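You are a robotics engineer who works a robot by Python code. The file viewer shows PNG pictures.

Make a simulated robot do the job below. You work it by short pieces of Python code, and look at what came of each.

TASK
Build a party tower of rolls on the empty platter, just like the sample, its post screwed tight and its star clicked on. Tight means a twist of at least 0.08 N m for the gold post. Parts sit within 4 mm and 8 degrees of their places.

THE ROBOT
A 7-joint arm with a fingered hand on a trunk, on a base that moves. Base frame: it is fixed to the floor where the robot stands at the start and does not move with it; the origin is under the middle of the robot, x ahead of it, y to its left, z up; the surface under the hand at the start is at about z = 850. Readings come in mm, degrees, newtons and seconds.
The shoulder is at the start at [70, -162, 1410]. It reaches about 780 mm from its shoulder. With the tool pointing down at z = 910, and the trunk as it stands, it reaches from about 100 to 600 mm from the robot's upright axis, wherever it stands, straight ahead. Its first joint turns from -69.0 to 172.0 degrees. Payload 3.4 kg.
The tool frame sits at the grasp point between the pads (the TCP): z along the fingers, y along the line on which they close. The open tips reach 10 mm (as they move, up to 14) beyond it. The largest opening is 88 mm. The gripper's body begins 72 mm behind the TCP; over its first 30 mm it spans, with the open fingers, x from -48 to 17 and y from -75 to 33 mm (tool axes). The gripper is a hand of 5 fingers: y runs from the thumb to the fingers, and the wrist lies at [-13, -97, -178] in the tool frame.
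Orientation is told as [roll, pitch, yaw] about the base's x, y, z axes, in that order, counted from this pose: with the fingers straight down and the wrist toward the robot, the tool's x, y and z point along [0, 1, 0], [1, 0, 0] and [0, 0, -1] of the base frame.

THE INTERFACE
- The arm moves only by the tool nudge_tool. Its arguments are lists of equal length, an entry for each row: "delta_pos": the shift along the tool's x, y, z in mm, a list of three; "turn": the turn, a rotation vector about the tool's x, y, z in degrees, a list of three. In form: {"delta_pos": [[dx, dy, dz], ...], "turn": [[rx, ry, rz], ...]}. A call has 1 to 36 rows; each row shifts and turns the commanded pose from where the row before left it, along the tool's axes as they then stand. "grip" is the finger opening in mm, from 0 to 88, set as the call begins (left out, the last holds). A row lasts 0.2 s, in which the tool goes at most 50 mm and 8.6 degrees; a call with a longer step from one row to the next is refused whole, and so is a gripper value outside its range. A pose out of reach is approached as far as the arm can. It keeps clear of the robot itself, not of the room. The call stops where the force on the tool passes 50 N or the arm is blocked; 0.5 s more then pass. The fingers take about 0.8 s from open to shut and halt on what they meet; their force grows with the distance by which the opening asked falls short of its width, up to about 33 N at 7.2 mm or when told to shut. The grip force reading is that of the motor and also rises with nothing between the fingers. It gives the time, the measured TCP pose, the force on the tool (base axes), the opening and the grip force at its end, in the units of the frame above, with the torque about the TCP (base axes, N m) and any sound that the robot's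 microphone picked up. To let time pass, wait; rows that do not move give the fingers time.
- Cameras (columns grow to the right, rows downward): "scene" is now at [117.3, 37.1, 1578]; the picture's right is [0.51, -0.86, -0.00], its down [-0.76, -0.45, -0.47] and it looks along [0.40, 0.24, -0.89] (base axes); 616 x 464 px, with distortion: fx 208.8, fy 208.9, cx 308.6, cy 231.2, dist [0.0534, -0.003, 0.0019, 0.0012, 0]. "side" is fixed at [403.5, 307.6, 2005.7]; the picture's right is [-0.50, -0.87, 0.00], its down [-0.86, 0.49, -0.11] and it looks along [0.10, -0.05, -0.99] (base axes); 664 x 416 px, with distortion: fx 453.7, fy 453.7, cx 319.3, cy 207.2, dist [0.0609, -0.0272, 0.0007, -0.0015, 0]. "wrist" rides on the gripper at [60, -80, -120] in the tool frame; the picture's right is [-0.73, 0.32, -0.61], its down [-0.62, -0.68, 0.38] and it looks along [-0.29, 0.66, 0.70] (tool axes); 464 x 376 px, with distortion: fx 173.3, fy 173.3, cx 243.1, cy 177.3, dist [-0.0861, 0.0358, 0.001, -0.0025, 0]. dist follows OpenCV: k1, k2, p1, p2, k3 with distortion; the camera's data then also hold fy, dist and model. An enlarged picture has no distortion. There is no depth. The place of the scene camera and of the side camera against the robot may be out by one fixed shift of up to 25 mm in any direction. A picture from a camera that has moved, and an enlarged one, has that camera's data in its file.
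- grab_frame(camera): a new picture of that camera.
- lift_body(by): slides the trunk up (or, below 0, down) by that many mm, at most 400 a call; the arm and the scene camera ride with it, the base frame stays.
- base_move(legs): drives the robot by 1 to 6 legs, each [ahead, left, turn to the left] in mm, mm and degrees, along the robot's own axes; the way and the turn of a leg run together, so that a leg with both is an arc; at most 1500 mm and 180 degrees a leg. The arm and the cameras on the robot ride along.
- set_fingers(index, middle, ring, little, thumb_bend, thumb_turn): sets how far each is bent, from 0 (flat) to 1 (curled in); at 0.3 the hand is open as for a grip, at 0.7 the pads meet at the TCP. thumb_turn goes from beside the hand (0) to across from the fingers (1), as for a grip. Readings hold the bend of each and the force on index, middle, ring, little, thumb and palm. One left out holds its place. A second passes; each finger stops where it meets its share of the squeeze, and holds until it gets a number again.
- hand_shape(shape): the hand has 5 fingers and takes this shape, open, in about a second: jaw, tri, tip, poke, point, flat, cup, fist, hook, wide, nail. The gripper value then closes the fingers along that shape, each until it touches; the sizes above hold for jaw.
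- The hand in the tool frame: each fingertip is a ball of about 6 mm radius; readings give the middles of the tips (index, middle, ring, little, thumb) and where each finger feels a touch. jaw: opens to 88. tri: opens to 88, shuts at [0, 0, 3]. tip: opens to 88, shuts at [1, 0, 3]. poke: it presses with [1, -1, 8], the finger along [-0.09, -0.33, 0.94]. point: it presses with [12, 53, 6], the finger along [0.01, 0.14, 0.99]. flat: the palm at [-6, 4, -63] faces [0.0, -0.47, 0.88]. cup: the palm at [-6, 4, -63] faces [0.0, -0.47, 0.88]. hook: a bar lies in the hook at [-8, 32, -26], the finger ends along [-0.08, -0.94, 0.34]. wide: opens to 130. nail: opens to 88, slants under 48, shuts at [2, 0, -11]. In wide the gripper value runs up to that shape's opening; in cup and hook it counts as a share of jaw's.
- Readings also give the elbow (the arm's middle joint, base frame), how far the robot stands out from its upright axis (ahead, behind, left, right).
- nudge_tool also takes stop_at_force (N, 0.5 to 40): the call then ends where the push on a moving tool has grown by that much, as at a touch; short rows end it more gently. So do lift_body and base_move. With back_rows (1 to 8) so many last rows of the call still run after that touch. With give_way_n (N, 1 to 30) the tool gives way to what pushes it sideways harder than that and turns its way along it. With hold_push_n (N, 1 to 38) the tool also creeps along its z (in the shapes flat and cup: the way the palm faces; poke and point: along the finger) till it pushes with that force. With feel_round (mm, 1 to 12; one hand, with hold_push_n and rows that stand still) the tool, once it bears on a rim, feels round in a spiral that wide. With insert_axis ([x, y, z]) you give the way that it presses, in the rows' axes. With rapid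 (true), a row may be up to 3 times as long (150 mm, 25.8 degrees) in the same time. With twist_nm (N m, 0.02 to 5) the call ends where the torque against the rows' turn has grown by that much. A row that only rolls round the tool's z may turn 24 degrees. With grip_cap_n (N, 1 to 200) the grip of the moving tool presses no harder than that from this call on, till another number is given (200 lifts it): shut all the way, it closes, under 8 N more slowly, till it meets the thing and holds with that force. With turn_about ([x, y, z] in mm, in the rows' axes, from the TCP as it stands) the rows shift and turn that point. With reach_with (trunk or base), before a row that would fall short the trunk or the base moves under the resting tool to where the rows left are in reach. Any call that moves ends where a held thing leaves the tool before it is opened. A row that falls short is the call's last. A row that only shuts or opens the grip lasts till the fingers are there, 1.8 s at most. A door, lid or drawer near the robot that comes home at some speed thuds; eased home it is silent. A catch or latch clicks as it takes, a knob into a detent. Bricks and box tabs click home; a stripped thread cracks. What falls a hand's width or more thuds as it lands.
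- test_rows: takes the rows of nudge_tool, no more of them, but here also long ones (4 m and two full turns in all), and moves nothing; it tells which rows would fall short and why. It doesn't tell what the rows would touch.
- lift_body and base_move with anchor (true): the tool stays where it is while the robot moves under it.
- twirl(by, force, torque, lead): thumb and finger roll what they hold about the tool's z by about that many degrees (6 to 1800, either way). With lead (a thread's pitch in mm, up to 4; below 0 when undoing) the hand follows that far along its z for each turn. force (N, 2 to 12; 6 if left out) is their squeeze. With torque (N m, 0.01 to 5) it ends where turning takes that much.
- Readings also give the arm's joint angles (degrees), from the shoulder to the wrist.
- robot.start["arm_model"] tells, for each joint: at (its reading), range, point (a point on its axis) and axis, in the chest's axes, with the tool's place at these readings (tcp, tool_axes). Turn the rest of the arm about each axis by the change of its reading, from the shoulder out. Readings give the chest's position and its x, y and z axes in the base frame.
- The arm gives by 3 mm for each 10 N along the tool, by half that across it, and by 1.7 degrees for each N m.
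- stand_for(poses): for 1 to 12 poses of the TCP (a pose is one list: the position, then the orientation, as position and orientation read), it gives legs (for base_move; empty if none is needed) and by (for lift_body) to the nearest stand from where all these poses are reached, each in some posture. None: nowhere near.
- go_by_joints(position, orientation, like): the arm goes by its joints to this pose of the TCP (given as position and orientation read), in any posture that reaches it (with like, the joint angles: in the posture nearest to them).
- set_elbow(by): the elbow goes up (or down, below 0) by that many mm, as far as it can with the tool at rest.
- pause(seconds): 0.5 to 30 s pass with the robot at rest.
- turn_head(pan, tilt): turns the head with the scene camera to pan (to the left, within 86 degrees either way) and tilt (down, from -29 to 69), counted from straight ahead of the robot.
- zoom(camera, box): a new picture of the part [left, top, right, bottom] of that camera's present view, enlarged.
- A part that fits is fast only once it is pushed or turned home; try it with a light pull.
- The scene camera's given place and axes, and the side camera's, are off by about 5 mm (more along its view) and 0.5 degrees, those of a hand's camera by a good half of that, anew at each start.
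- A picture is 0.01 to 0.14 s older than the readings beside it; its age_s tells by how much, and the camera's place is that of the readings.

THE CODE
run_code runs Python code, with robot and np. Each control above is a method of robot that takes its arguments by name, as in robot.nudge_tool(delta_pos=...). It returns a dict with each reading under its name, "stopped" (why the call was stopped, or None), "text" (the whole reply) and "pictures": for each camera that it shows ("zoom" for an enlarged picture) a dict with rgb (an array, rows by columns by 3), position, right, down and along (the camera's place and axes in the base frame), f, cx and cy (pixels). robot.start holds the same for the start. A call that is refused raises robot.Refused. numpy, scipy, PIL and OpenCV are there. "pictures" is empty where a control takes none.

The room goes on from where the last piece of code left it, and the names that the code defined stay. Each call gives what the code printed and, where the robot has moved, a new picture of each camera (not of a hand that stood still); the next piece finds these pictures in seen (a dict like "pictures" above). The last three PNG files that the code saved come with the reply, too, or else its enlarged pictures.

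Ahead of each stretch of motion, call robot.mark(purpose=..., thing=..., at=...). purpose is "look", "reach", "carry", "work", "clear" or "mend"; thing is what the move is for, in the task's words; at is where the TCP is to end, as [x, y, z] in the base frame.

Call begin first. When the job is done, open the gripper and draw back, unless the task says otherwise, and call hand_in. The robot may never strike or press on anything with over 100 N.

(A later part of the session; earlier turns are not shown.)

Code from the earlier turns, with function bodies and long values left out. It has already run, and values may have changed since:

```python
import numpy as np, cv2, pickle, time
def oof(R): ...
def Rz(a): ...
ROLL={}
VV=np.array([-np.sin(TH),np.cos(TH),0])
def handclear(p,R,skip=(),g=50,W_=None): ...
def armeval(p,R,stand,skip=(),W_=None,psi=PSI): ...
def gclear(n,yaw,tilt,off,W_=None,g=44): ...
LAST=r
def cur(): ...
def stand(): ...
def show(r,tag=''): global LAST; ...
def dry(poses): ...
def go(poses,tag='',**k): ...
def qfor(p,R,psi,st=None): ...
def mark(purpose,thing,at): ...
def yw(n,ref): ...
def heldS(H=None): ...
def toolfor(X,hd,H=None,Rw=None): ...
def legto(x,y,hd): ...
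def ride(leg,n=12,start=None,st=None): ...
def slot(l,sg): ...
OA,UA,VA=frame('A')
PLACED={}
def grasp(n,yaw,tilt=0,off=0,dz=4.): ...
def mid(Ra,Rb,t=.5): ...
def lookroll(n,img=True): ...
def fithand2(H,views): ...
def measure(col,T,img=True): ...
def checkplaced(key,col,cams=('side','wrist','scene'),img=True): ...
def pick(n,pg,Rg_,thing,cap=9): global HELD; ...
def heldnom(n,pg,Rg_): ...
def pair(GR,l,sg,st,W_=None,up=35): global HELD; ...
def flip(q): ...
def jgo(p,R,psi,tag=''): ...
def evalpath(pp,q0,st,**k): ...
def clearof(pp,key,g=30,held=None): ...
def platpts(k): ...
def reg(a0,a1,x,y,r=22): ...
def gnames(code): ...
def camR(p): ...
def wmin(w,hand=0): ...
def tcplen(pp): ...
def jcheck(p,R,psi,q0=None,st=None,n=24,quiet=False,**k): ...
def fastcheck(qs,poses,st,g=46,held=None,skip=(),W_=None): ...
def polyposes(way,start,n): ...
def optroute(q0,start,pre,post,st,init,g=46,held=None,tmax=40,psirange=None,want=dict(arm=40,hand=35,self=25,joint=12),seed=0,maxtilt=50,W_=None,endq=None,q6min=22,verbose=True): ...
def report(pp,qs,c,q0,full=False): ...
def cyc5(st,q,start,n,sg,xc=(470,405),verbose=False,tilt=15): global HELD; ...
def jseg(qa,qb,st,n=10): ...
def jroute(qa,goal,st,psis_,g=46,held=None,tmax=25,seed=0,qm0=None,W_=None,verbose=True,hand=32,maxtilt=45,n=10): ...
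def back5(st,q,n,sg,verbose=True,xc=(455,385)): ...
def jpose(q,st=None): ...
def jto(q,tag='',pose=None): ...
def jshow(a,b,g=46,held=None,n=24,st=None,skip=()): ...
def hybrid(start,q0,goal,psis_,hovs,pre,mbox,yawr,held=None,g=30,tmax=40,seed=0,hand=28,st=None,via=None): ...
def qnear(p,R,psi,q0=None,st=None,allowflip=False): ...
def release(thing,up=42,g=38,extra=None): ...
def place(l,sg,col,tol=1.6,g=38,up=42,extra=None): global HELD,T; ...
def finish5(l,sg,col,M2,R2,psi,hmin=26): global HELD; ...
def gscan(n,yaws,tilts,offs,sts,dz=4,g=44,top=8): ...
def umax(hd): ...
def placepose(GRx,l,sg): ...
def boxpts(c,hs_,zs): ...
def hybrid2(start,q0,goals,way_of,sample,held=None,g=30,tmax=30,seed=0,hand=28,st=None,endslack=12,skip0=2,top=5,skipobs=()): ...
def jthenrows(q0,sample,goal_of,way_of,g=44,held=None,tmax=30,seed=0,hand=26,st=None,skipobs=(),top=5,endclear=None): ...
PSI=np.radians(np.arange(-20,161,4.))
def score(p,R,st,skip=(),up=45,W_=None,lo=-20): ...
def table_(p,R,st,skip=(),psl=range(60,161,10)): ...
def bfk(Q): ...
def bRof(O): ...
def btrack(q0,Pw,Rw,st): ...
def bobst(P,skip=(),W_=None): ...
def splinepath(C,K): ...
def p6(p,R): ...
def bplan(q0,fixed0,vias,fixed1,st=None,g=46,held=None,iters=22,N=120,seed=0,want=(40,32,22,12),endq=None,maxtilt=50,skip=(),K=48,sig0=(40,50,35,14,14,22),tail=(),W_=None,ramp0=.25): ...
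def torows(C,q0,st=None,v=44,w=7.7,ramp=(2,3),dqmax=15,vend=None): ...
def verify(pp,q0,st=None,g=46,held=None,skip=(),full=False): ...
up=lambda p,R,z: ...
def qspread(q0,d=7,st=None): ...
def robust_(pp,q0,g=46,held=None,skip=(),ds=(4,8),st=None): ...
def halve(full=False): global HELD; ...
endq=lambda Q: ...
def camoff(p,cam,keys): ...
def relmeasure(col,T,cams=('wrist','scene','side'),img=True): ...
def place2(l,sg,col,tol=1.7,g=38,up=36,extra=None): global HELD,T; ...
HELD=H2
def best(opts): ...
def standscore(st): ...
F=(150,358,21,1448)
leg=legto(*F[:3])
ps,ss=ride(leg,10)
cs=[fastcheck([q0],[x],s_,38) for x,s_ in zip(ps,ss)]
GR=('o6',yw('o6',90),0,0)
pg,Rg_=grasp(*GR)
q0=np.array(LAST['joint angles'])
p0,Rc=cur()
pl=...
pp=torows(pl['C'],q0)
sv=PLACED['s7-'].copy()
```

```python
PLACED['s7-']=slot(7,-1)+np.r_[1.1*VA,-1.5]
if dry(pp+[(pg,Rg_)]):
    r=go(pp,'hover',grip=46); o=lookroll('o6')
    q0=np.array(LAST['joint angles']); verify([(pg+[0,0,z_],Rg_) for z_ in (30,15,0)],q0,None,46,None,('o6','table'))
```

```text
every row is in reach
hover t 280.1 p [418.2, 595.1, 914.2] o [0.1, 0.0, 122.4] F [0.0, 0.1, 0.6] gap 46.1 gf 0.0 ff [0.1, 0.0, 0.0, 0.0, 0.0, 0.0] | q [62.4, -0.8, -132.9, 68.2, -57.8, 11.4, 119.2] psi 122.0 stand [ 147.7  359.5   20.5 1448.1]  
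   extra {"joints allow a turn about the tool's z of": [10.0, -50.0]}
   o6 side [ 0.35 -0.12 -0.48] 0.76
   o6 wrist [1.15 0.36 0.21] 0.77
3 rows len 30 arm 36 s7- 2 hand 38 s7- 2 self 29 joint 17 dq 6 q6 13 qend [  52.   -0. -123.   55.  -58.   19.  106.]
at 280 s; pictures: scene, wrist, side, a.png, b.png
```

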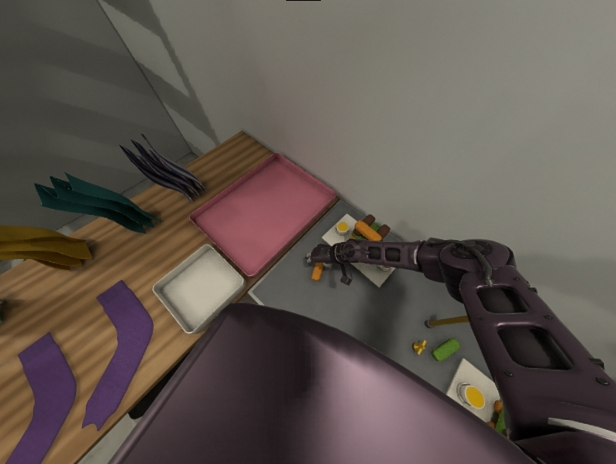

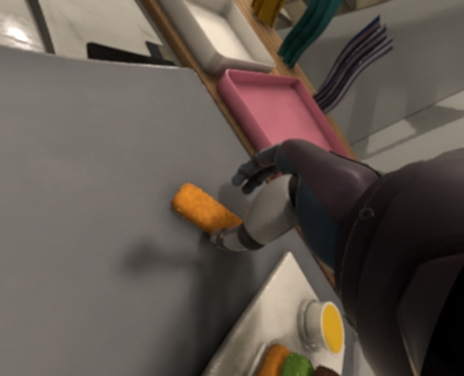

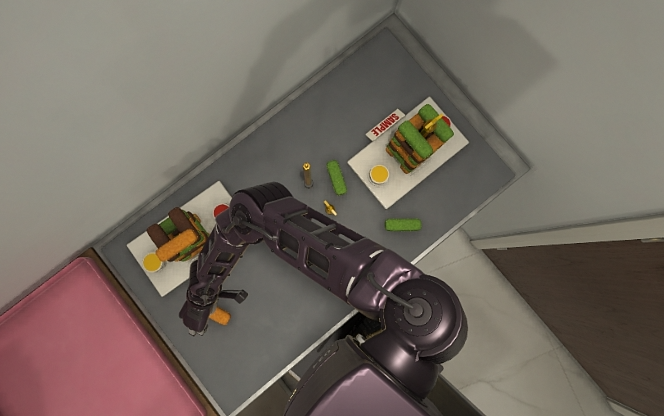

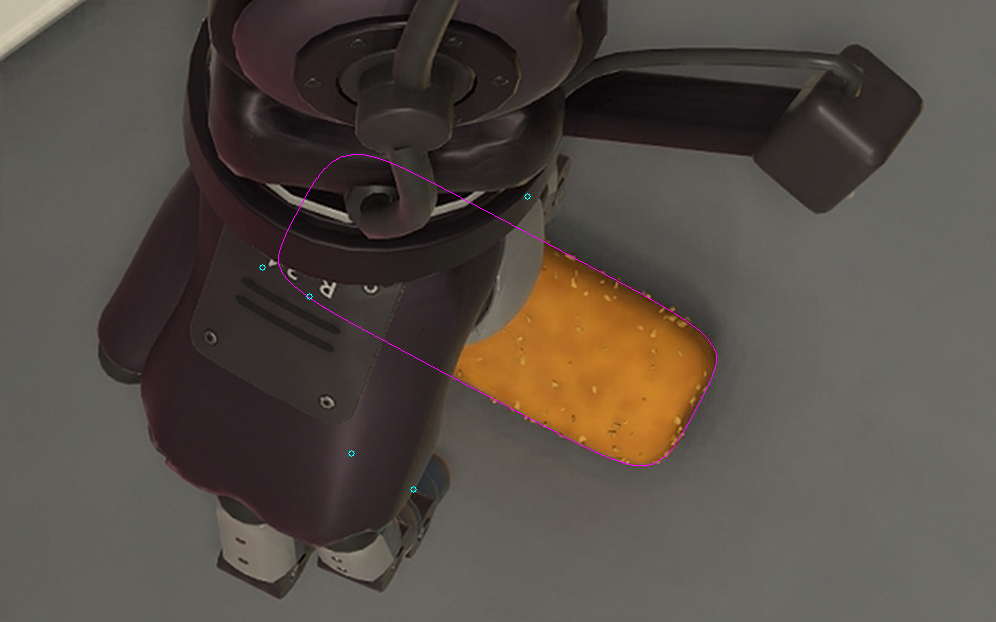

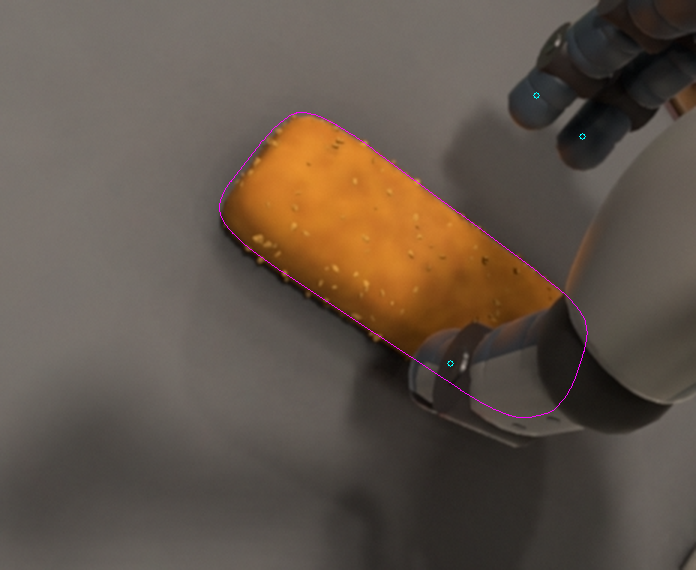

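```python
ok=pick('o6',pg,Rg_,'orange roll'); print(ok)
if ok:
    T=slot(7,1); tp_,tR=toolfor(T[:3],T[3]); p0,Rc=cur(); q0=np.array(LAST['joint angles']); print(np.round(tp_),oof(tR),HELD[0])
    pl=bplan(qspread(q0,5),[p6(p0,Rc),up(p0,Rc,45),up(p0,Rc,110)],[[480,680,1040,20,-35,65],[600,610,1135,10,-2,10]],[up(tp_,tR,72),up(tp_,tR,40),up(tp_,tR,16)],None,30,heldS(),skip=('table',),tail=[up(tp_,tR,7),up(tp_,tR,0)],iters=24,want=(34,36,20,11),maxtilt=35,sig0=(25,30,25,10,10,18))
    pp=torows(pl['C'],q0); qs,c=verify(pp,q0,None,30,heldS(),('table',),True); robust_(pp+[(tp_,tR)],q0,30,heldS(),('table',),ds=(5,10))
```

```text
down t 282.4 p [417.6, 594.0, 877.3] o [0.0, 0.1, 123.0] F [-0.9, 0.4, 0.3] gap 46.1 gf 0.0 ff [0.1, 0.0, 0.0, 0.0, 0.1, 0.1] | q [52.1, -1.0, -123.9, 55.2, -57.0, 18.6, 106.3] psi 110.0 stand [ 147.6  359.4   20.5 1448.1]  
   extra {"joints allow a turn about the tool's z of": [20.0, -30.0]}
   o6 side [0.19 0.09 0.17] 0.74
   o6 wrist [0.39 1.66 1.39] 0.69
close t 283.8 p [418.7, 594.5, 876.4] o [0.0, 0.1, 123.0] F [-0.3, 0.6, -0.3] gap 25.8 gf 9.0 ff [4.0, 3.8, 0.1, 0.0, 8.1, 0.0] | q [52.0, -1.0, -123.8, 55.1, -57.0, 18.8, 106.1] psi 110.0 stand [ 147.6  359.3   20.5 1448.1]  
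   extra {'mean force': [-0.09, -0.09, 0.01], 'touch': [[6.9, 14.1, 2.8], [-6.6, 15.1, 3.2], None, None, [-0.5, -15.9, 2.8]], "joints allow a turn about the tool's z of": [20.0, -30.0]}
   o6 side [ 1.3  -0.95 -0.  ] 0.74
   o6 wrist [ 1.77 -1.22 -0.11] 0.64
True
[ 640.  559. 1038.] [0.  0.1 7.9] [-0.43 -3.14  4.64]
J 26.3 vias [[568.0, 691.0, 1064.0, 4.0, -39.0, 69.0], [604.0, 637.0, 1100.0, 11.0, -11.0, 34.0]] qend [  82.    5. -129.   82.   43.  -60.  119.]
22 rows len 441 arm 40 s7- 0 hand 12 s6- 21 self 30 joint 12 dq 10 q6 1 qend [  84.    6. -128.   84.   44.  -62.  119.]
0 [419. 595. 889.] [  0.   0. 123.] [  55.   -0. -127.   60.  -58.   16.  110.] 40 s7- 41 s7- 30
1 [420. 595. 917.] [  0.  -0. 123.] [  63.    0. -132.   69.  -58.   12.  119.] 50 s7- 52 s7- 31
2 [428. 601. 958.] [  0.  -2. 120.] [  71.    1. -135.   78.  -56.    6.  125.] 68 s7- 61 s7- 34
3 [445. 611. 985.] [  1.  -7. 114.] [  72.    5. -132.   81.  -54.    4.  126.] 75 s7- 60 s7- 41
4 [ 462.  622. 1001.] [  1. -11. 107.] [  72.    8. -128.   82.  -54.    1.  127.] 76 s7- 54 s7- 46
5 [ 479.  632. 1013.] [  2. -15. 101.] [  70.   11. -125.   82.  -53.   -2.  128.] 76 s7- 47 s7- 50
6 [ 495.  642. 1025.] [  2. -19.  95.] [  70.   12. -123.   83.  -52.   -7.  129.] 76 s7- 44 s7- 52
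7 [ 513.  651. 1035.] [  3. -23.  88.] [  70.   13. -122.   83.  -49.  -13.  130.] 77 s7- 40 s7- 53
8 [ 530.  659. 1045.] [  3. -25.  81.] [  70.   12. -123.   83.  -45.  -20.  130.] 79 s7- 36 s7- 53
9 [ 546.  665. 1055.] [  4. -27.  74.] [  71.   12. -124.   84.  -38.  -27.  129.] 83 s7- 36 s7- 52
10 [ 562.  667. 1065.] [  5. -28.  66.] [  73.   11. -125.   86.  -30.  -34.  127.] 92 s7- 39 s7- 50
11 [ 575.  665. 1074.] [  6. -26.  58.] [  76.    9. -127.   88.  -20.  -40.  125.] 105 s7- 41 s7- 48
12 [ 585.  659. 1081.] [  7. -23.  51.] [  79.    9. -127.   90.   -9.  -44.  124.] 120 s7- 39 s7- 47
13 [ 594.  650. 1088.] [  8. -19.  44.] [  81.    8. -128.   92.    1.  -48.  122.] 136 s7- 37 s7- 46
14 [ 601.  639. 1093.] [  8. -15.  38.] [  84.    8. -128.   93.   11.  -51.  121.] 150 s7- 37 s7- 46
15 [ 608.  625. 1098.] [  8. -11.  32.] [  86.    8. -127.   94.   20.  -53.  121.] 163 s7- 39 s7- 46
16 [ 616.  610. 1102.] [ 6. -8. 26.] [  88.    8. -127.   94.   28.  -56.  120.] 167 wallB 43 s7- 46
17 [ 624.  593. 1104.] [ 5. -5. 19.] [  89.    8. -127.   94.   36.  -59.  119.] 167 wallB 47 s7- 46
18 [ 633.  575. 1102.] [ 2. -2. 13.] [  90.    8. -126.   92.   43.  -62.  118.] 162 wallB 48 s7- 46
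19 [ 639.  561. 1086.] [ 0. -0.  9.] [  88.    8. -127.   89.   46.  -64.  118.] 154 wallB 39 s7- 46
20 [ 640.  559. 1065.] [0. 0. 8.] [  85.    7. -128.   86.   45.  -62.  118.] 150 s7- 23 s6- 44
21 [ 640.  559. 1054.] [0. 0. 8.] [  84.    6. -128.   84.   44.  -62.  119.] 140 s7- 12 s6- 43
  psi-5 23 rows len 457 arm 40 s7- 0 hand -4 s6- 22 self 32 joint 11 dq 11 q6 2 qend [  85.    2. -136.   82.   46.  -56.  124.]
  psi+5 23 rows len 457 arm 40 s7- 0 hand -4 s6- 22 self 28 joint 10 dq 10 q6 1 qend [  78.    8. -122.   82.   39.  -64.  114.]
  psi-10 23 rows len 457 arm 40 s7- 0 hand -4 s6- 22 self 33 joint 7 dq 12 q6 4 qend [  88.   -0. -140.   82.   48.  -54.  127.]
  psi+10 23 rows len 457 arm 40 s7- 0 hand -4 s6- 22 self 26 joint 8 dq 9 q6 1 qend [  72.   11. -113.   82.   35.  -69.  108.]
at 284 s; pictures: scene, wrist, side, 912_zoom.png, 915_zoom.png, 917_zoom.png
```

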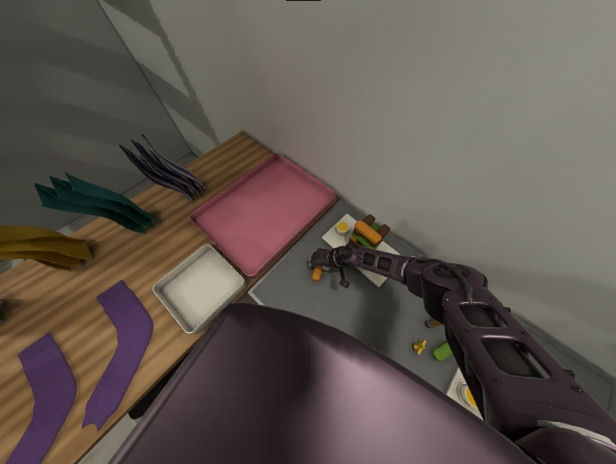

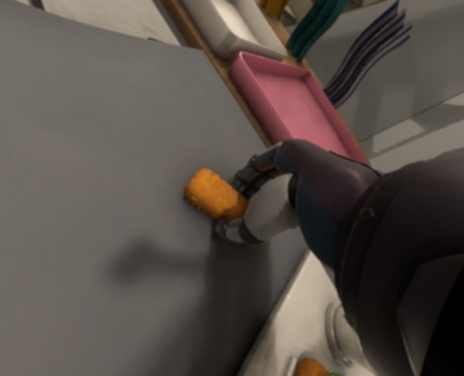

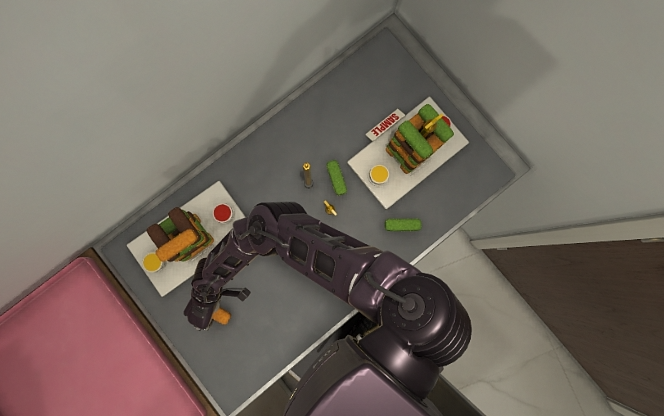

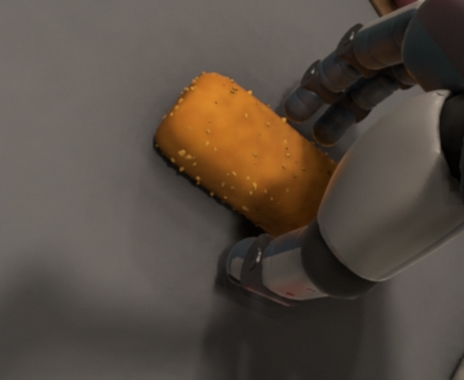

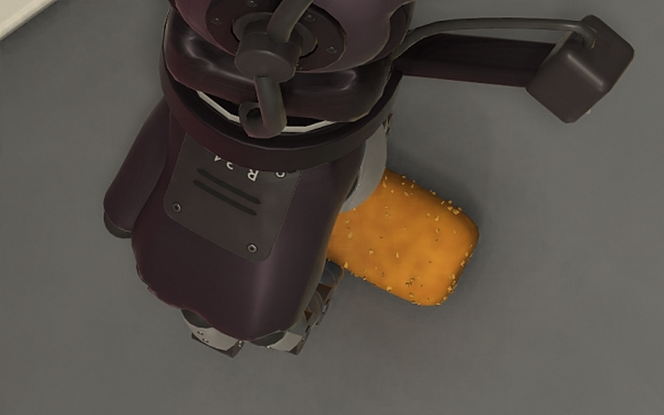

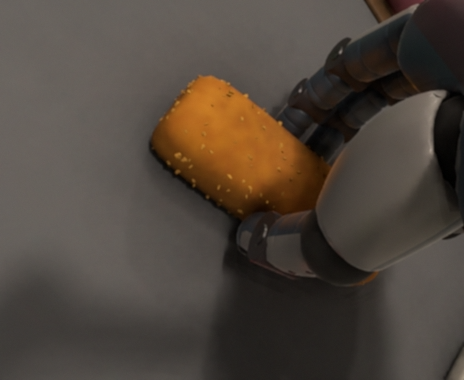

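```python
x=ROLL['o6'].copy(); x[:2]+=[1.2,-1.0]; Qh=Rc.T@Rz(x[3]); Qh=Qh if Qh[0,0]>0 else Qh@Rz(180); HELD=(Rc.T@(x[:3]-p0),Qh); print(HELD[0])
tp_,tR=toolfor(T[:3],T[3]); C=pl['C'].copy(); C[-3:]=[up(tp_,tR,74),up(tp_,tR,42),up(tp_,tR,17)]; pp=torows(C,q0); qs,c=verify(pp,q0,None,30,heldS(),('table',))
if dry(pp+[(tp_,tR)]):
    mark('carry','orange roll, layer 7',tp_); r=go(pp,'carry'); H1=measure('o',T,False); H2=relmeasure('o',T)
```

```text
[-1.3  -1.47  4.64]
22 rows len 441 arm 40 s7- 0 hand 13 s6- 21 self 30 joint 12 dq 10 q6 1 qend [  84.    6. -128.   84.   45.  -63.  119.]
every row is in reach
carry t 289.2 p [639.7, 558.7, 1054.9] o [0.2, 0.3, 6.7] F [0.3, -0.2, -0.7] gap 25.2 gf 9.0 ff [3.8, 4.6, 0.1, 0.0, 8.4, 0.1] | q [76.2, 10.4, -115.1, 84.2, 38.2, -69.8, 110.7] psi 110.0 stand [ 149.3  357.8   20.5 1449.4]  
   extra {'touch': [[6.6, 15.1, 2.9], [-6.7, 15.5, 3.1], None, None, [-0.9, -16.6, 2.6]], "joints allow a turn about the tool's z of": [70.0, -70.0]}
  fit [-0.04 -0.58  0.21 -0.47 -0.64  0.81] wrist off [-0.64  0.07  0.15] [('wrist', 0.8), ('scene', 0.78)] 
  err u,v,z [ 2.35 -1.56 16.8 ] angles [-0.28 -0.84  1.1 ]
   wrist tower offset [-0.46  0.34  0.26] 0.44
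   scene tower offset [-0.29 -0.23  0.75] 0.63
  fit [-0.1  -0.1   0.99  0.8  -0.66  1.  ] [('wrist', 0.8), ('scene', 0.75)] 
  err u,v,z [ 1.84 -1.63 17.6 ] angles [ 0.99 -0.87  1.28]
at 289 s; pictures: scene, wrist, side, a.png, b.png
```

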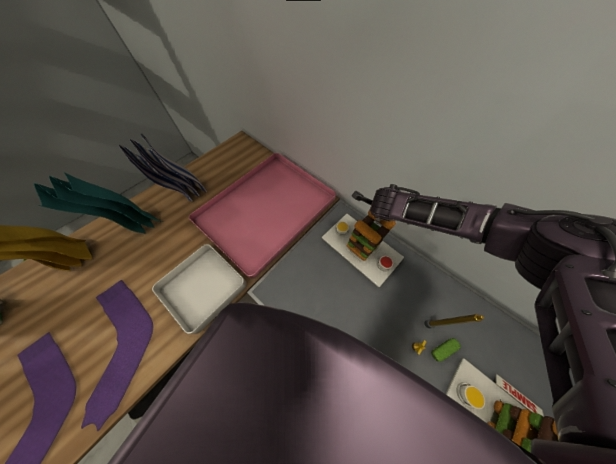

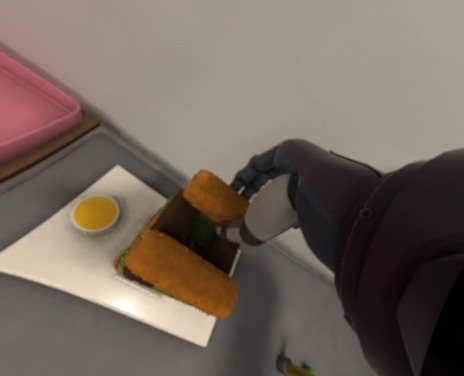

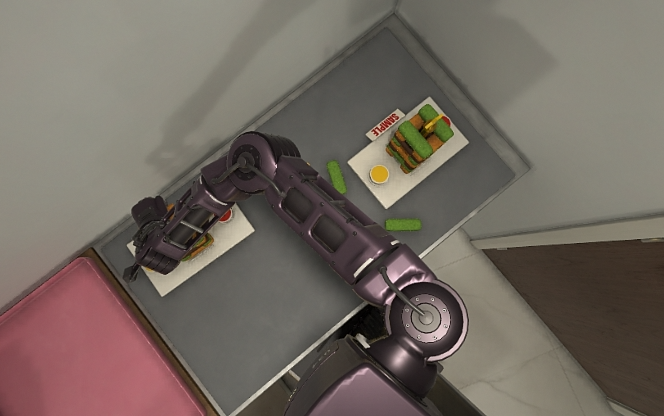

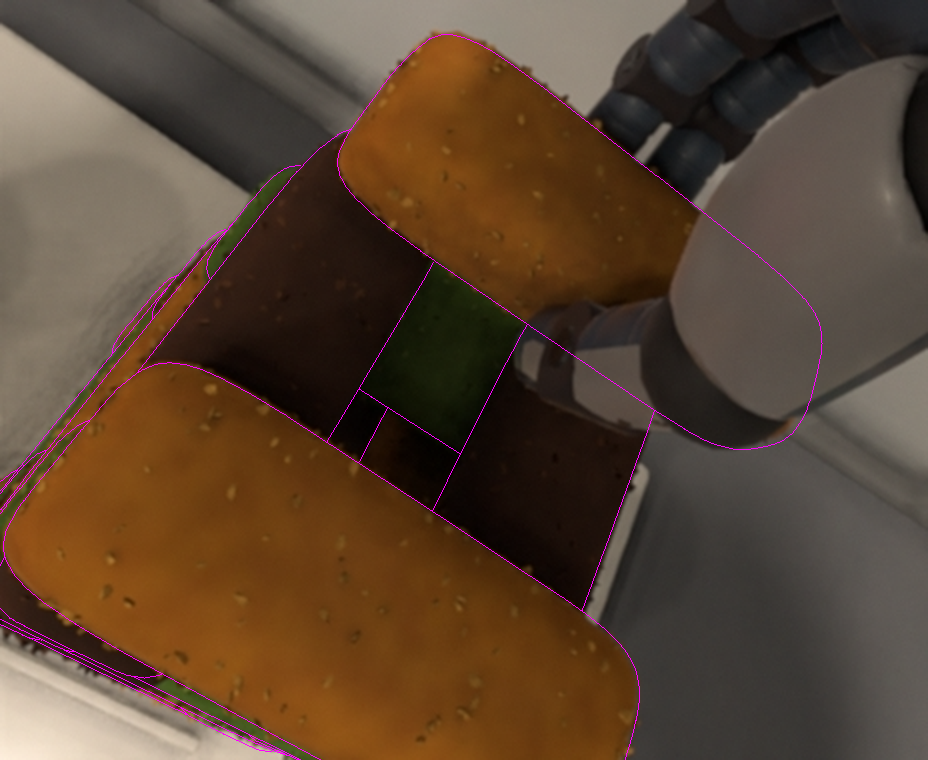

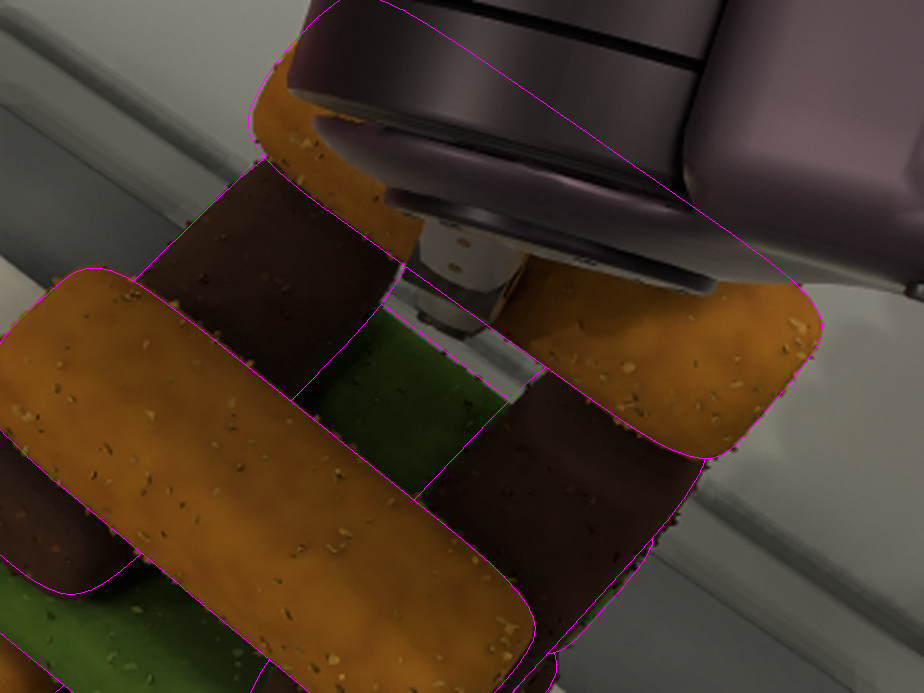

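```python
HELD=((H1[0]+H2[0])/2,mid(H1[1],H2[1])); halve(True); ok=place2(7,1,'o',up=42,g=37,tol=1.8); print(ok)
```

```text
set t 291.0 p [637.0, 560.2, 1038.6] o [-0.1, 0.0, 5.6] F [-0.2, 0.3, -0.5] gap 23.6 gf 9.1 ff [4.0, 4.7, 0.0, 0.0, 8.9, 0.0] | q [73.8, 8.9, -115.3, 81.1, 36.7, -69.7, 111.5] psi 108.0 stand [ 149.   357.8   20.5 1449.4] STOP: stopped in row 5: the force on the tool changed by as much as was asked; the commanded pose now lies on the row's line, as far along as the tool got
   extra {'touch': [[8.5, 15.4, 2.5], [-7.2, 15.0, 3.4], None, None, [-0.5, -16.4, 3.4]], "joints allow a turn about the tool's z of": [60.0, -70.0], 'stopped in row 5': "the force on the tool changed by as much as was asked; the commanded pose now lies on the row's line, as far along as the tool got"}
   wrist tower offset [ 0.01 -0.15  1.17] 0.45
   scene tower offset [-0.4  -0.32  1.14] 0.69
   side tower offset [-0.27  0.84  0.05] 0.23
  fit [ 0.1  -1.37 -1.28  1.41 -1.27  0.95] [('wrist', 0.78), ('scene', 0.75), ('side', 0.41)] 
  err u,v,z [ 0.94  0.28 -0.38] angles [ 1.25 -1.32  0.85]
release t 293.2 p [635.9, 561.1, 1081.2] o [-0.1, 0.0, 5.5] F [0.4, -1.0, -0.1] gap 35.6 gf 0.1 ff [0.1, 0.0, 0.1, 0.0, 0.0, 0.0] | q [78.1, 11.2, -112.2, 88.1, 39.7, -74.7, 110.2] psi 108.0 stand [ 149.1  357.7   20.5 1449.4]  
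   extra {"joints allow a turn about the tool's z of": [70.0, -70.0]}
  placed s7+ wrist [-0.24  0.45 -0.   -0.3 ] 0.87 156
  placed s7+ scene [ 1.17  0.44 -0.09 -0.68] 0.93 191
True
at 293 s; pictures: scene, wrist, side, c.png, a.png, b.png
```

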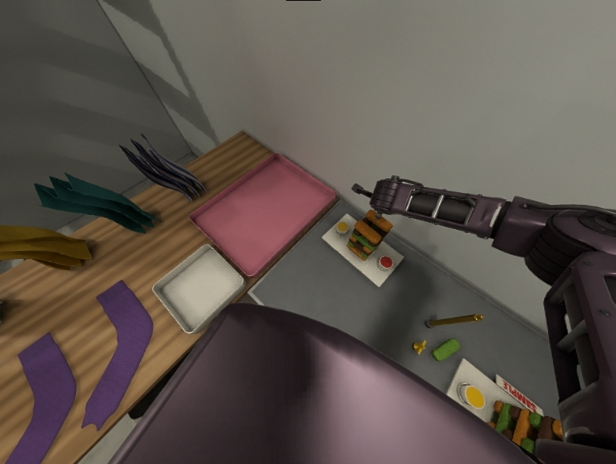

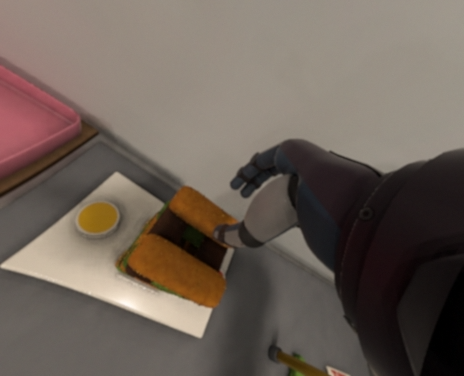

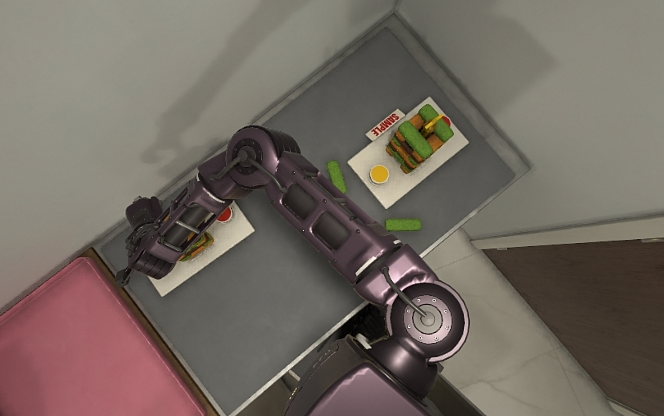

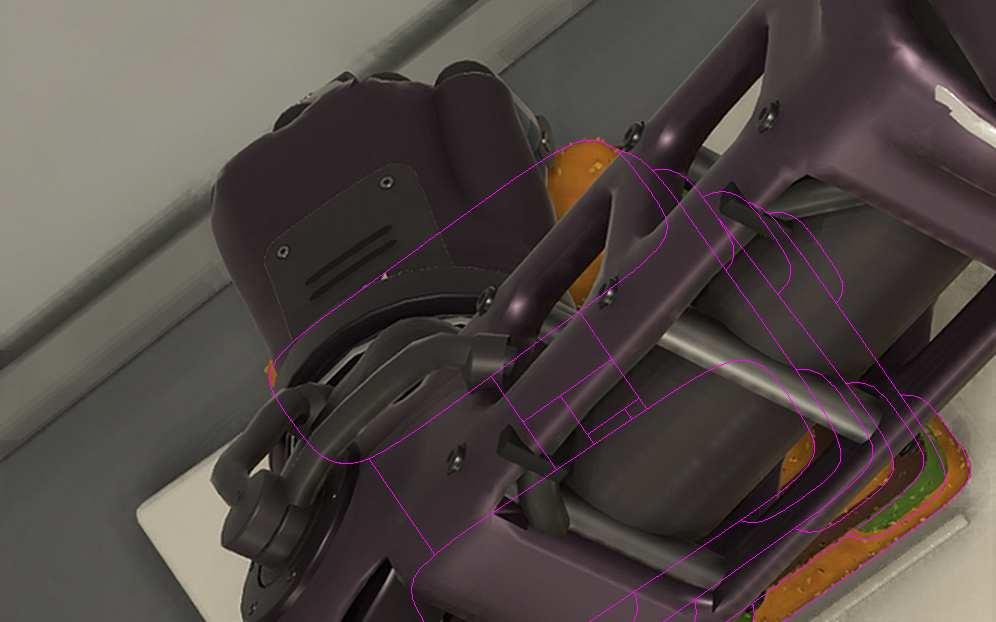

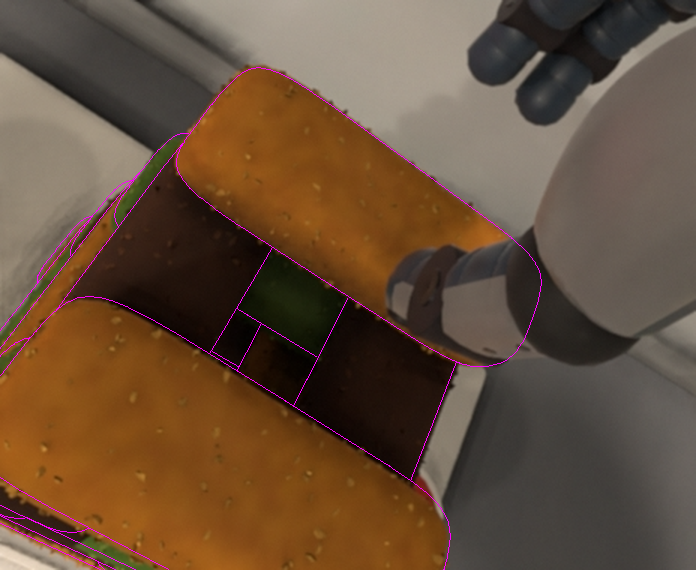

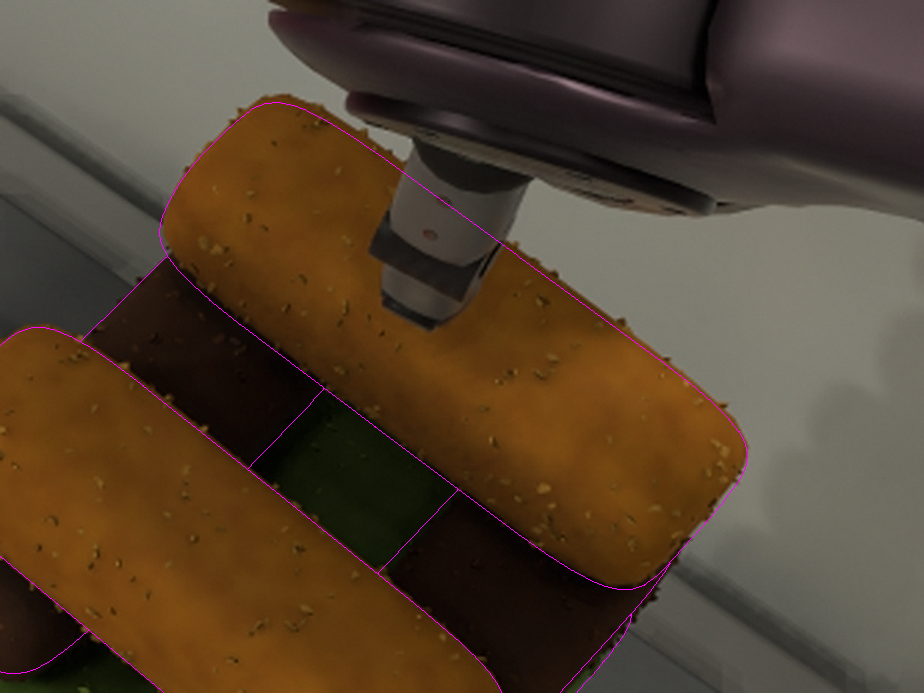

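```python
PLACED['s7+']=slot(7,1)+np.r_[.8*UA+.4*VA,-.4]
print('g1'); _=gscan('g1',[yw('g1',90)],range(-50,-9,5),(-14,-10,-5,0,5),[stand()],top=10)
print('g2'); _=gscan('g2',[yw('g2',0)],range(-30,16,10),(-10,-5,0,5),[stand()],top=8)
for GRx in (('g2',yw('g2',0),0,0),('g2',yw('g2',0),-15,0)):
    print(GRx); table_(*grasp(*GRx),stand(),('g2',),range(20,161,20))
```

```text
g1
Traceback (most recent call last):
  File "code192", line 2, in <module>
    print('g1'); _=gscan('g1',[yw('g1',90)],range(-50,-9,5),(-14,-10,-5,0,5),[stand()],top=10)
                   ~~~~~^^^^^^^^^^^^^^^^^^^^^^^^^^^^^^^^^^^^^^^^^^^^^^^^^^^^^^^^^^^^^^^^^^^^^^
  File "code149", line 12, in gscan
    out.append((round(min(s_[k],hc[0]*1.5),1),np.round(st[:3]),round(yaw),tl,off,'psi',round(np.degrees(PSI[k])),rng(s_>12),'joint',round(jm[k]),'self',round(sc[k]),'cl',round(cl[k]),e1['cw'][k],hc[:2]))
                                                                                                                 ~~~^^^^^^^
  File "code19", line 3, in rng
    d_=np.degrees(PSI[ok]); return '-' if not len(d_) else '%d..%d'%(d_.min(),d_.max())
                  ~~~^^^^
IndexError: boolean index did not match indexed array along axis 0; size of axis is 46 but size of corresponding boolean axis is 36
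at 293 s; pictures: none, as the robot has not moved
```

```python
armeval.__defaults__=((),None,PSI)
print('g1'); _=gscan('g1',[yw('g1',90)],range(-50,-9,5),(-14,-10,-5,0,5),[stand()],top=10)
print('g2'); _=gscan('g2',[yw('g2',0)],range(-30,16,10),(-10,-5,0,5),[stand()],top=8)
for GRx in (('g2',yw('g2',0),0,0),('g2',yw('g2',0),-15,0)):
    print(GRx); table_(*grasp(*GRx),stand(),('g2',),range(20,161,20))
```

```text
g1
22.6 [149. 358.  20.] 78 -30 5 psi -4 -8..148 joint 8 self 21 cl 32 sample (15.1, 'star')
21.1 [149. 358.  20.] 78 -30 0 psi -4 -8..148 joint 8 self 26 cl 30 sample (14.1, 'platterB')
21.0 [149. 358.  20.] 78 -35 0 psi 28 -16..152 joint 34 self 43 cl 36 sample (14.0, 'platterB')
20.9 [149. 358.  20.] 78 -40 0 psi 12 -20..152 joint 27 self 25 cl 43 sample (13.9, 'platterB')
20.7 [149. 358.  20.] 78 -35 5 psi 44 -16..152 joint 36 self 52 cl 38 sample (13.8, 'star')
20.4 [149. 358.  20.] 78 -45 0 psi 24 -20..156 joint 18 self 33 cl 50 sample (13.6, 'star')
19.1 [149. 358.  20.] 78 -25 5 psi 0 -4..148 joint 7 self 35 cl 27 sample (15.5, 'platterB')
19.0 [149. 358.  20.] 78 -40 5 psi 20 -20..152 joint 29 self 31 cl 46 sample (12.7, 'star')
18.9 [149. 358.  20.] 78 -30 -5 psi -4 -8..148 joint 8 self 31 cl 29 sample (12.6, 'platterB')
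18.8 [149. 358.  20.] 78 -35 -5 psi 24 -16..152 joint 31 self 42 cl 34 sample (12.5, 'platterB')
g2
33.3 [149. 358.  20.] -29 10 -10 psi 144 64..156 joint 12 self 88 cl 142 table (np.float64(22.2), 'own')
32.8 [149. 358.  20.] -29 0 -10 psi 132 56..160 joint 17 self 88 cl 146 table (21.9, 'platterB')
31.2 [149. 358.  20.] -29 -10 -10 psi 104 48..124 joint 14 self 73 cl 146 table (20.8, 'platterB')
30.2 [149. 358.  20.] -29 10 -5 psi 140 64..156 joint 13 self 86 cl 142 table (20.1, 'platterB')
29.7 [149. 358.  20.] -29 -20 -10 psi 60 32..84 joint 14 self 37 cl 140 table (19.8, 'platterB')
28.3 [149. 358.  20.] -29 0 -5 psi 128 56..156 joint 17 self 86 cl 146 table (18.9, 'platterB')
27.6 [149. 358.  20.] -29 -30 -10 psi 36 24..44 joint 10 self 21 cl 129 table (18.4, 'platterB')
26.7 [149. 358.  20.] -29 -10 -5 psi 100 44..119 joint 14 self 71 cl 146 table (17.8, 'platterB')
('g2', np.float64(-29.30121791399872), 0, 0)
    20 [-39. -14.  41.  99.  16. -25.   3.] jm 9 cl 146 table self -62 [  89.  223. 1198.]
    40 [-46.  -2.  25.  99.  -8. -24.  42.] jm 20 cl 146 table self -6 [  78.  159. 1218.]
    60 [-51.  11.  11.  99. -28. -30.  76.] jm 15 cl 146 table self 18 [  91.   95. 1237.]
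    80 [-52.  25.  -3.  99. -37. -39. 101.] jm 14 cl 146 table self 40 [ 126.   39. 1255.]
    100 [-49.  39. -18.  99. -39. -49. 120.] jm 17 cl 146 table self 61 [ 179.   -2. 1268.]
    120 [-39.  51. -40.  99. -37. -59. 136.] jm 22 cl 146 table self 81 [ 244.  -23. 1275.]
    140 [-19.  60. -71.  99. -32. -68. 151.] jm 13 cl 146 table self 98 [ 312.  -22. 1276.]
    160 [   9.   60. -109.   99.  -25.  -76.  166.] jm 5 cl 131 sstar self 111 [ 376.    2. 1270.]
('g2', np.float64(-29.30121791399872), -15, 0)
    20 [-42.  -5.  22. 101. -31. -38.  49.] jm 18 cl 144 table self -23 [  89.  181. 1203.]
    40 [-46.   9.   8. 101. -35. -47.  69.] jm 20 cl 144 table self 15 [ 102.  114. 1217.]
    60 [-46.  23.  -6. 101. -35. -57.  86.] jm 20 cl 144 table self 37 [ 137.   56. 1232.]
    80 [-42.  37. -22. 101. -31. -66. 102.] jm 15 cl 144 table self 60 [ 191.   14. 1244.]
    100 [-32.  49. -43. 101. -25. -73. 118.] jm 8 cl 144 table self 80 [ 256.   -8. 1253.]
    120 [-12.  56. -73. 101. -17. -79. 134.] jm 2 cl 144 table self 98 [ 325.   -6. 1258.]
    140 [  14.   56. -109.  101.   -9.  -83.  150.] jm -2 cl 116 sstar self 110 [ 390.   19. 1258.]
    160 [  33.   48. -138.  101.    1.  -84.  167.] jm -3 cl 97 sstar self 110 [ 442.   65. 1253.]
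at 293 s; pictures: none, as the robot has not moved
```

```python
q0=np.array(LAST['joint angles']); p0,Rc=cur(); lookroll('g1',False)
GR=('g1',yw('g1',90),-35,0,4.5); pg,Rg_=grasp(*GR)
for z_ in (0,20,40,70,100): print(z_,handclear(pg+[0,0,z_],Rg_,('g1',),44)[:4])
res_=[]
for seed,vias in ((0,[[560,470,1120,-5,-10,40],[480,260,1060,-25,0,70]]),(1,[[600,420,1150,-5,-20,40],[540,230,1170,-25,-10,70]])):
    pl=bplan(qspread(q0,6),[p6(p0,Rc)],vias,[p6(pg+[-18,0,110],Rg_),p6(pg+[-4,0,70],Rg_),up(pg,Rg_,42)],None,44,None,skip=('g1','table','platterB'),tail=[up(pg,Rg_,z_) for z_ in (20,0)],want=(34,38,22,12),sig0=(35,40,30,12,12,20),maxtilt=45,seed=seed,ramp0=.2)
    pp=torows(pl['C'],q0); qs,c=verify(pp,q0,None,44,None,('g1',),True); robust_(pp+[(pg,Rg_)],q0,44,skip=('g1','table'),ds=(6,12)); res_.append(pl)
```

```text
g1 side [ 0.02 -0.08  0.08] 0.84
   g1 wrist [-25.47  -5.21  15.41] 0.71
0 [(14.3, 'platterB', 26), (16.1, 'star', 16), (18.0, 'post', 21), (31.0, 'scups', 25)]
20 [(18.0, 'post', 21), (19.2, 'star', 17), (21.7, 'platterB', 27), (37.8, 'sample', 0)]
40 [(18.0, 'post', 21), (26.8, 'star', 17), (37.2, 'platterB', 27), (37.8, 'sample', 0)]
70 [(18.0, 'post', 21), (43.4, 'sample', 0), (47.6, 'star', 18), (64.2, 'scups', 27)]
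100 [(18.0, 'post', 21), (57.8, 'sample', 0), (67.9, 'sstar', 0), (69.0, 'star', 19)]
J 25.1 vias [[681.0, 486.0, 1137.0, 12.0, 4.0, 19.0], [426.0, 230.0, 924.0, -3.0, -7.0, 65.0]] qend [  37.   56. -126.   78.  -77.  -45.  110.]
17 rows len 531 arm 36 sample 16 hand 18 post 16 self 57 joint 9 dq 14 q6 36 qend [  43.   64. -127.   90.  -74.  -42.  102.]
0 [ 641.  551. 1088.] [1. 1. 7.] [  78.   15. -111.   91.   38.  -72.  108.] 152 wallB 34 s7+ 57
1 [ 645.  527. 1096.] [ 4.  1. 12.] [  79.   22. -111.   97.   37.  -68.  105.] 148 wallB 42 s7+ 69
2 [ 639.  488. 1095.] [ 6.  2. 19.] [  80.   32. -113.  105.   33.  -61.  101.] 155 wallB 43 s7+ 85
3 [ 623.  451. 1084.] [ 6.  1. 25.] [  79.   39. -116.  111.   27.  -55.   98.] 171 post 54 s7+ 97
4 [ 603.  417. 1069.] [ 5.  1. 31.] [  77.   46. -119.  116.   19.  -51.   96.] 139 post 75 s7+ 106
5 [ 582.  386. 1052.] [ 4. -0. 37.] [  74.   51. -122.  119.   11.  -48.   94.] 111 post 90 post 113
6 [ 560.  356. 1034.] [ 2. -1. 42.] [  70.   56. -124.  121.    1.  -44.   92.] 92 post 61 post 118
7 [ 538.  326. 1015.] [-0. -2. 48.] [  66.   60. -126.  121.  -10.  -42.   91.] 85 post 44 post 123
8 [517. 296. 995.] [-3. -3. 53.] [  60.   63. -126.  120.  -22.  -39.   92.] 90 post 39 post 127
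9 [498. 263. 978.] [-7. -3. 59.] [  54.   67. -127.  118.  -36.  -37.   94.] 108 post 40 post 130
10 [488. 233. 965.] [-12.  -4.  65.] [  49.   69. -127.  115.  -49.  -36.   96.] 106 sstar 40 star 132
11 [490. 206. 961.] [-18.  -3.  70.] [  47.   71. -127.  112.  -59.  -37.   97.] 95 sstar 38 star 132
12 [504. 186. 963.] [-24.  -2.  74.] [  47.   73. -127.  110.  -64.  -38.   95.] 80 sample 38 star 131
13 [529. 170. 966.] [-31.  -1.  76.] [  47.   73. -127.  107.  -68.  -39.   94.] 65 sample 29 post 131
14 [550. 162. 948.] [-35.  -0.  78.] [  46.   70. -127.   99.  -71.  -40.   97.] 45 sample 21 post 132
15 [555. 161. 929.] [-35.  -0.  78.] [  44.   66. -127.   93.  -73.  -42.  100.] 37 sample 19 post 129
16 [557. 161. 918.] [-35.   0.  78.] [  43.   64. -127.   90.  -74.  -42.  102.] 36 sample 18 post 127
  psi-6 18 rows len 573 arm 32 sample 17 hand 14 platterB 17 self 59 joint 5 dq 14 q6 33 qend [  30.   58. -114.   78.  -81.  -40.  109.]
  psi+6 18 rows len 573 arm 34 sample 17 hand 14 platterB 17 self 55 joint 10 dq 13 q6 39 qend [  42.   54. -135.   78.  -73.  -49.  112.]
  psi-12 18 rows len 573 arm 31 sample 17 hand 14 platterB 17 self 60 joint 2 dq 15 q6 30 qend [  21.   60. -100.   78.  -86.  -34.  108.]
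  psi+12 18 rows len 573 arm 35 sample 17 hand 14 platterB 17 self 52 joint 6 dq 13 q6 41 qend [  44.   52. -140.   78.  -71.  -51.  113.]
J 25.1 vias [[675.0, 484.0, 1127.0, 13.0, 4.0, 18.0], [429.0, 226.0, 939.0, -5.0, -12.0, 67.0]] qend [  37.   56. -126.   78.  -77.  -45.  110.]
17 rows len 525 arm 36 sample 16 hand 18 post 16 self 57 joint 8 dq 14 q6 36 qend [  43.   64. -127.   90.  -74.  -42.  102.]
0 [ 640.  551. 1086.] [2. 0. 7.] [  78.   15. -111.   91.   38.  -73.  109.] 153 wallB 33 s7+ 57
1 [ 643.  527. 1093.] [ 4.  1. 11.] [  78.   22. -111.   97.   36.  -68.  106.] 150 wallB 39 s7+ 69
2 [ 636.  488. 1091.] [ 6.  1. 18.] [  79.   32. -113.  106.   31.  -61.  103.] 159 wallB 40 s7+ 85
3 [ 621.  451. 1082.] [ 6.  0. 25.] [  78.   40. -116.  112.   24.  -55.  101.] 167 post 52 s7+ 97
4 [ 602.  417. 1068.] [ 6. -1. 31.] [  76.   46. -119.  117.   16.  -51.   98.] 135 post 75 s7+ 106
5 [ 581.  385. 1053.] [ 4. -2. 37.] [  73.   52. -122.  120.    7.  -47.   96.] 109 post 87 post 114
6 [ 559.  354. 1036.] [ 2. -3. 43.] [  70.   57. -124.  121.   -4.  -44.   94.] 92 post 59 post 120
7 [ 538.  324. 1019.] [-1. -4. 49.] [  65.   61. -126.  122.  -15.  -41.   94.] 87 post 41 post 125
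8 [ 517.  293. 1001.] [-4. -6. 54.] [  59.   65. -126.  120.  -29.  -38.   95.] 96 post 38 post 128
9 [500. 262. 986.] [-8. -6. 60.] [  53.   69. -126.  118.  -43.  -36.   98.] 114 post 39 post 131
10 [490. 232. 974.] [-13.  -6.  66.] [  48.   71. -126.  115.  -56.  -36.  101.] 103 sstar 47 star 132
11 [491. 205. 968.] [-18.  -6.  71.] [  46.   73. -127.  112.  -65.  -37.  102.] 90 sample 46 star 131
12 [505. 184. 968.] [-25.  -4.  74.] [  46.   74. -127.  109.  -69.  -38.   99.] 76 sample 44 star 131
13 [530. 169. 967.] [-31.  -2.  77.] [  47.   74. -127.  106.  -69.  -39.   95.] 62 sample 29 post 131
14 [550. 162. 948.] [-35.  -0.  78.] [  46.   70. -127.   99.  -71.  -40.   97.] 45 sample 21 post 132
15 [555. 161. 928.] [-35.  -0.  78.] [  44.   66. -127.   93.  -73.  -42.  101.] 37 sample 19 post 129
16 [557. 161. 918.] [-35.   0.  78.] [  43.   64. -127.   90.  -74.  -42.  102.] 36 sample 18 post 127
  psi-6 18 rows len 567 arm 32 sample 17 hand 14 platterB 17 self 59 joint 5 dq 15 q6 32 qend [  30.   58. -114.   78.  -81.  -40.  109.]
  psi+6 18 rows len 567 arm 34 sample 17 hand 14 platterB 17 self 55 joint 10 dq 13 q6 39 qend [  42.   54. -135.   78.  -73.  -49.  112.]
  psi-12 18 rows len 567 arm 31 sample 17 hand 14 platterB 17 self 60 joint 2 dq 16 q6 29 qend [  21.   60. -100.   78.  -86.  -34.  108.]
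  psi+12 18 rows len 567 arm 35 sample 17 hand 14 platterB 17 self 52 joint 6 dq 13 q6 41 qend [  45.   52. -140.   78.  -71.  -51.  113.]
at 293 s; pictures: 949_zoom.png, 951_zoom.png
```

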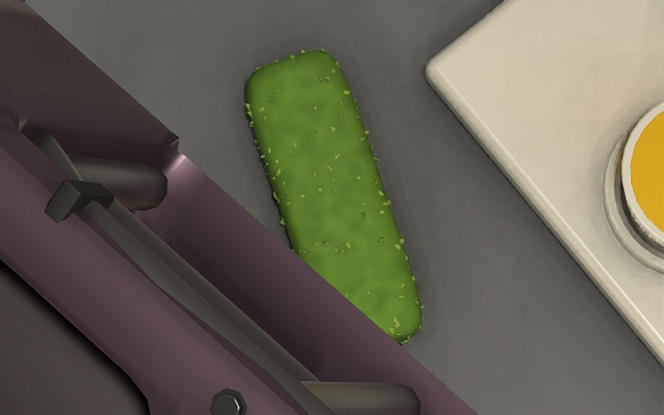

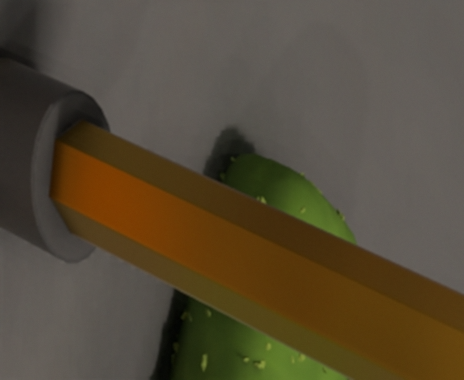

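```python
C=res_[1]['C'].copy(); C[2,:3]+=[-12,-4,12]; C[-3:]=[p6(pg+[-36,-8,108],Rg_),p6(pg+[-12,-6,72],Rg_),p6(pg+[-6,-4,46],Rg_)]
pp=torows(C,q0,v=40,ramp=(2,6)); qs,c=verify(pp,q0,None,44,None,('g1',)); print([(round(h_),w_) for h_,w_ in zip(c['hand'],c['handw'])]); print(np.round(c['arm']))
if c['hand'].min()>21 and c['arm'].min()>28 and dry(pp+[(pg,Rg_)]):
    mark('reach','green roll',pg); r=go(pp,'hover',grip=44); o=lookroll('g1')
    q0=np.array(LAST['joint angles']); verify([(pg+[0,0,z_],Rg_) for z_ in (30,15,0)],q0,None,44,None,('g1','table'))
```

```text
19 rows len 537 arm 34 sample 18 hand 24 post 18 self 58 joint 9 dq 14 q6 37 qend [  44.   65. -128.   92.  -74.  -43.  102.]
[(34, 's7+'), (40, 's7+'), (41, 's7+'), (53, 's7+'), (73, 's7+'), (93, 's7-'), (70, 'post'), (50, 'post'), (42, 'post'), (44, 'post'), (56, 'post'), (54, 'star'), (47, 'star'), (48, 'star'), (41, 'post'), (32, 'post'), (27, 'post'), (25, 'post'), (24, 'post')]
[153. 151. 160. 171. 142. 118. 102.  96. 101. 116. 114. 103.  86.  74.  60.  46.  38.  35.  34.]
every row is in reach
hover t 297.5 p [549.0, 157.2, 922.5] o [-35.2, 0.1, 77.9] F [0.0, -0.2, -0.6] gap 42.4 gf 0.1 ff [0.0, 0.0, 0.1, 0.0, 0.0, 0.1] | q [38.0, 67.1, -119.6, 93.6, -73.7, -40.3, 98.4] psi 141.0 stand [ 148.1  355.6   20.5 1447. ]  
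   extra {"joints allow a turn about the tool's z of": [210.0, -50.0]}
   g1 side [-0.04 -0.29  0.48] 0.65
   g1 wrist [-0.54  0.14 -0.04] 0.91
3 rows len 30 arm 32 sample 2 hand 14 platterB 2 self 121 joint 27 dq 6 q6 40 qend [  34.   58. -120.   79.  -78.  -42.  108.]
at 298 s; pictures: scene, wrist, side, a.png, b.png
```

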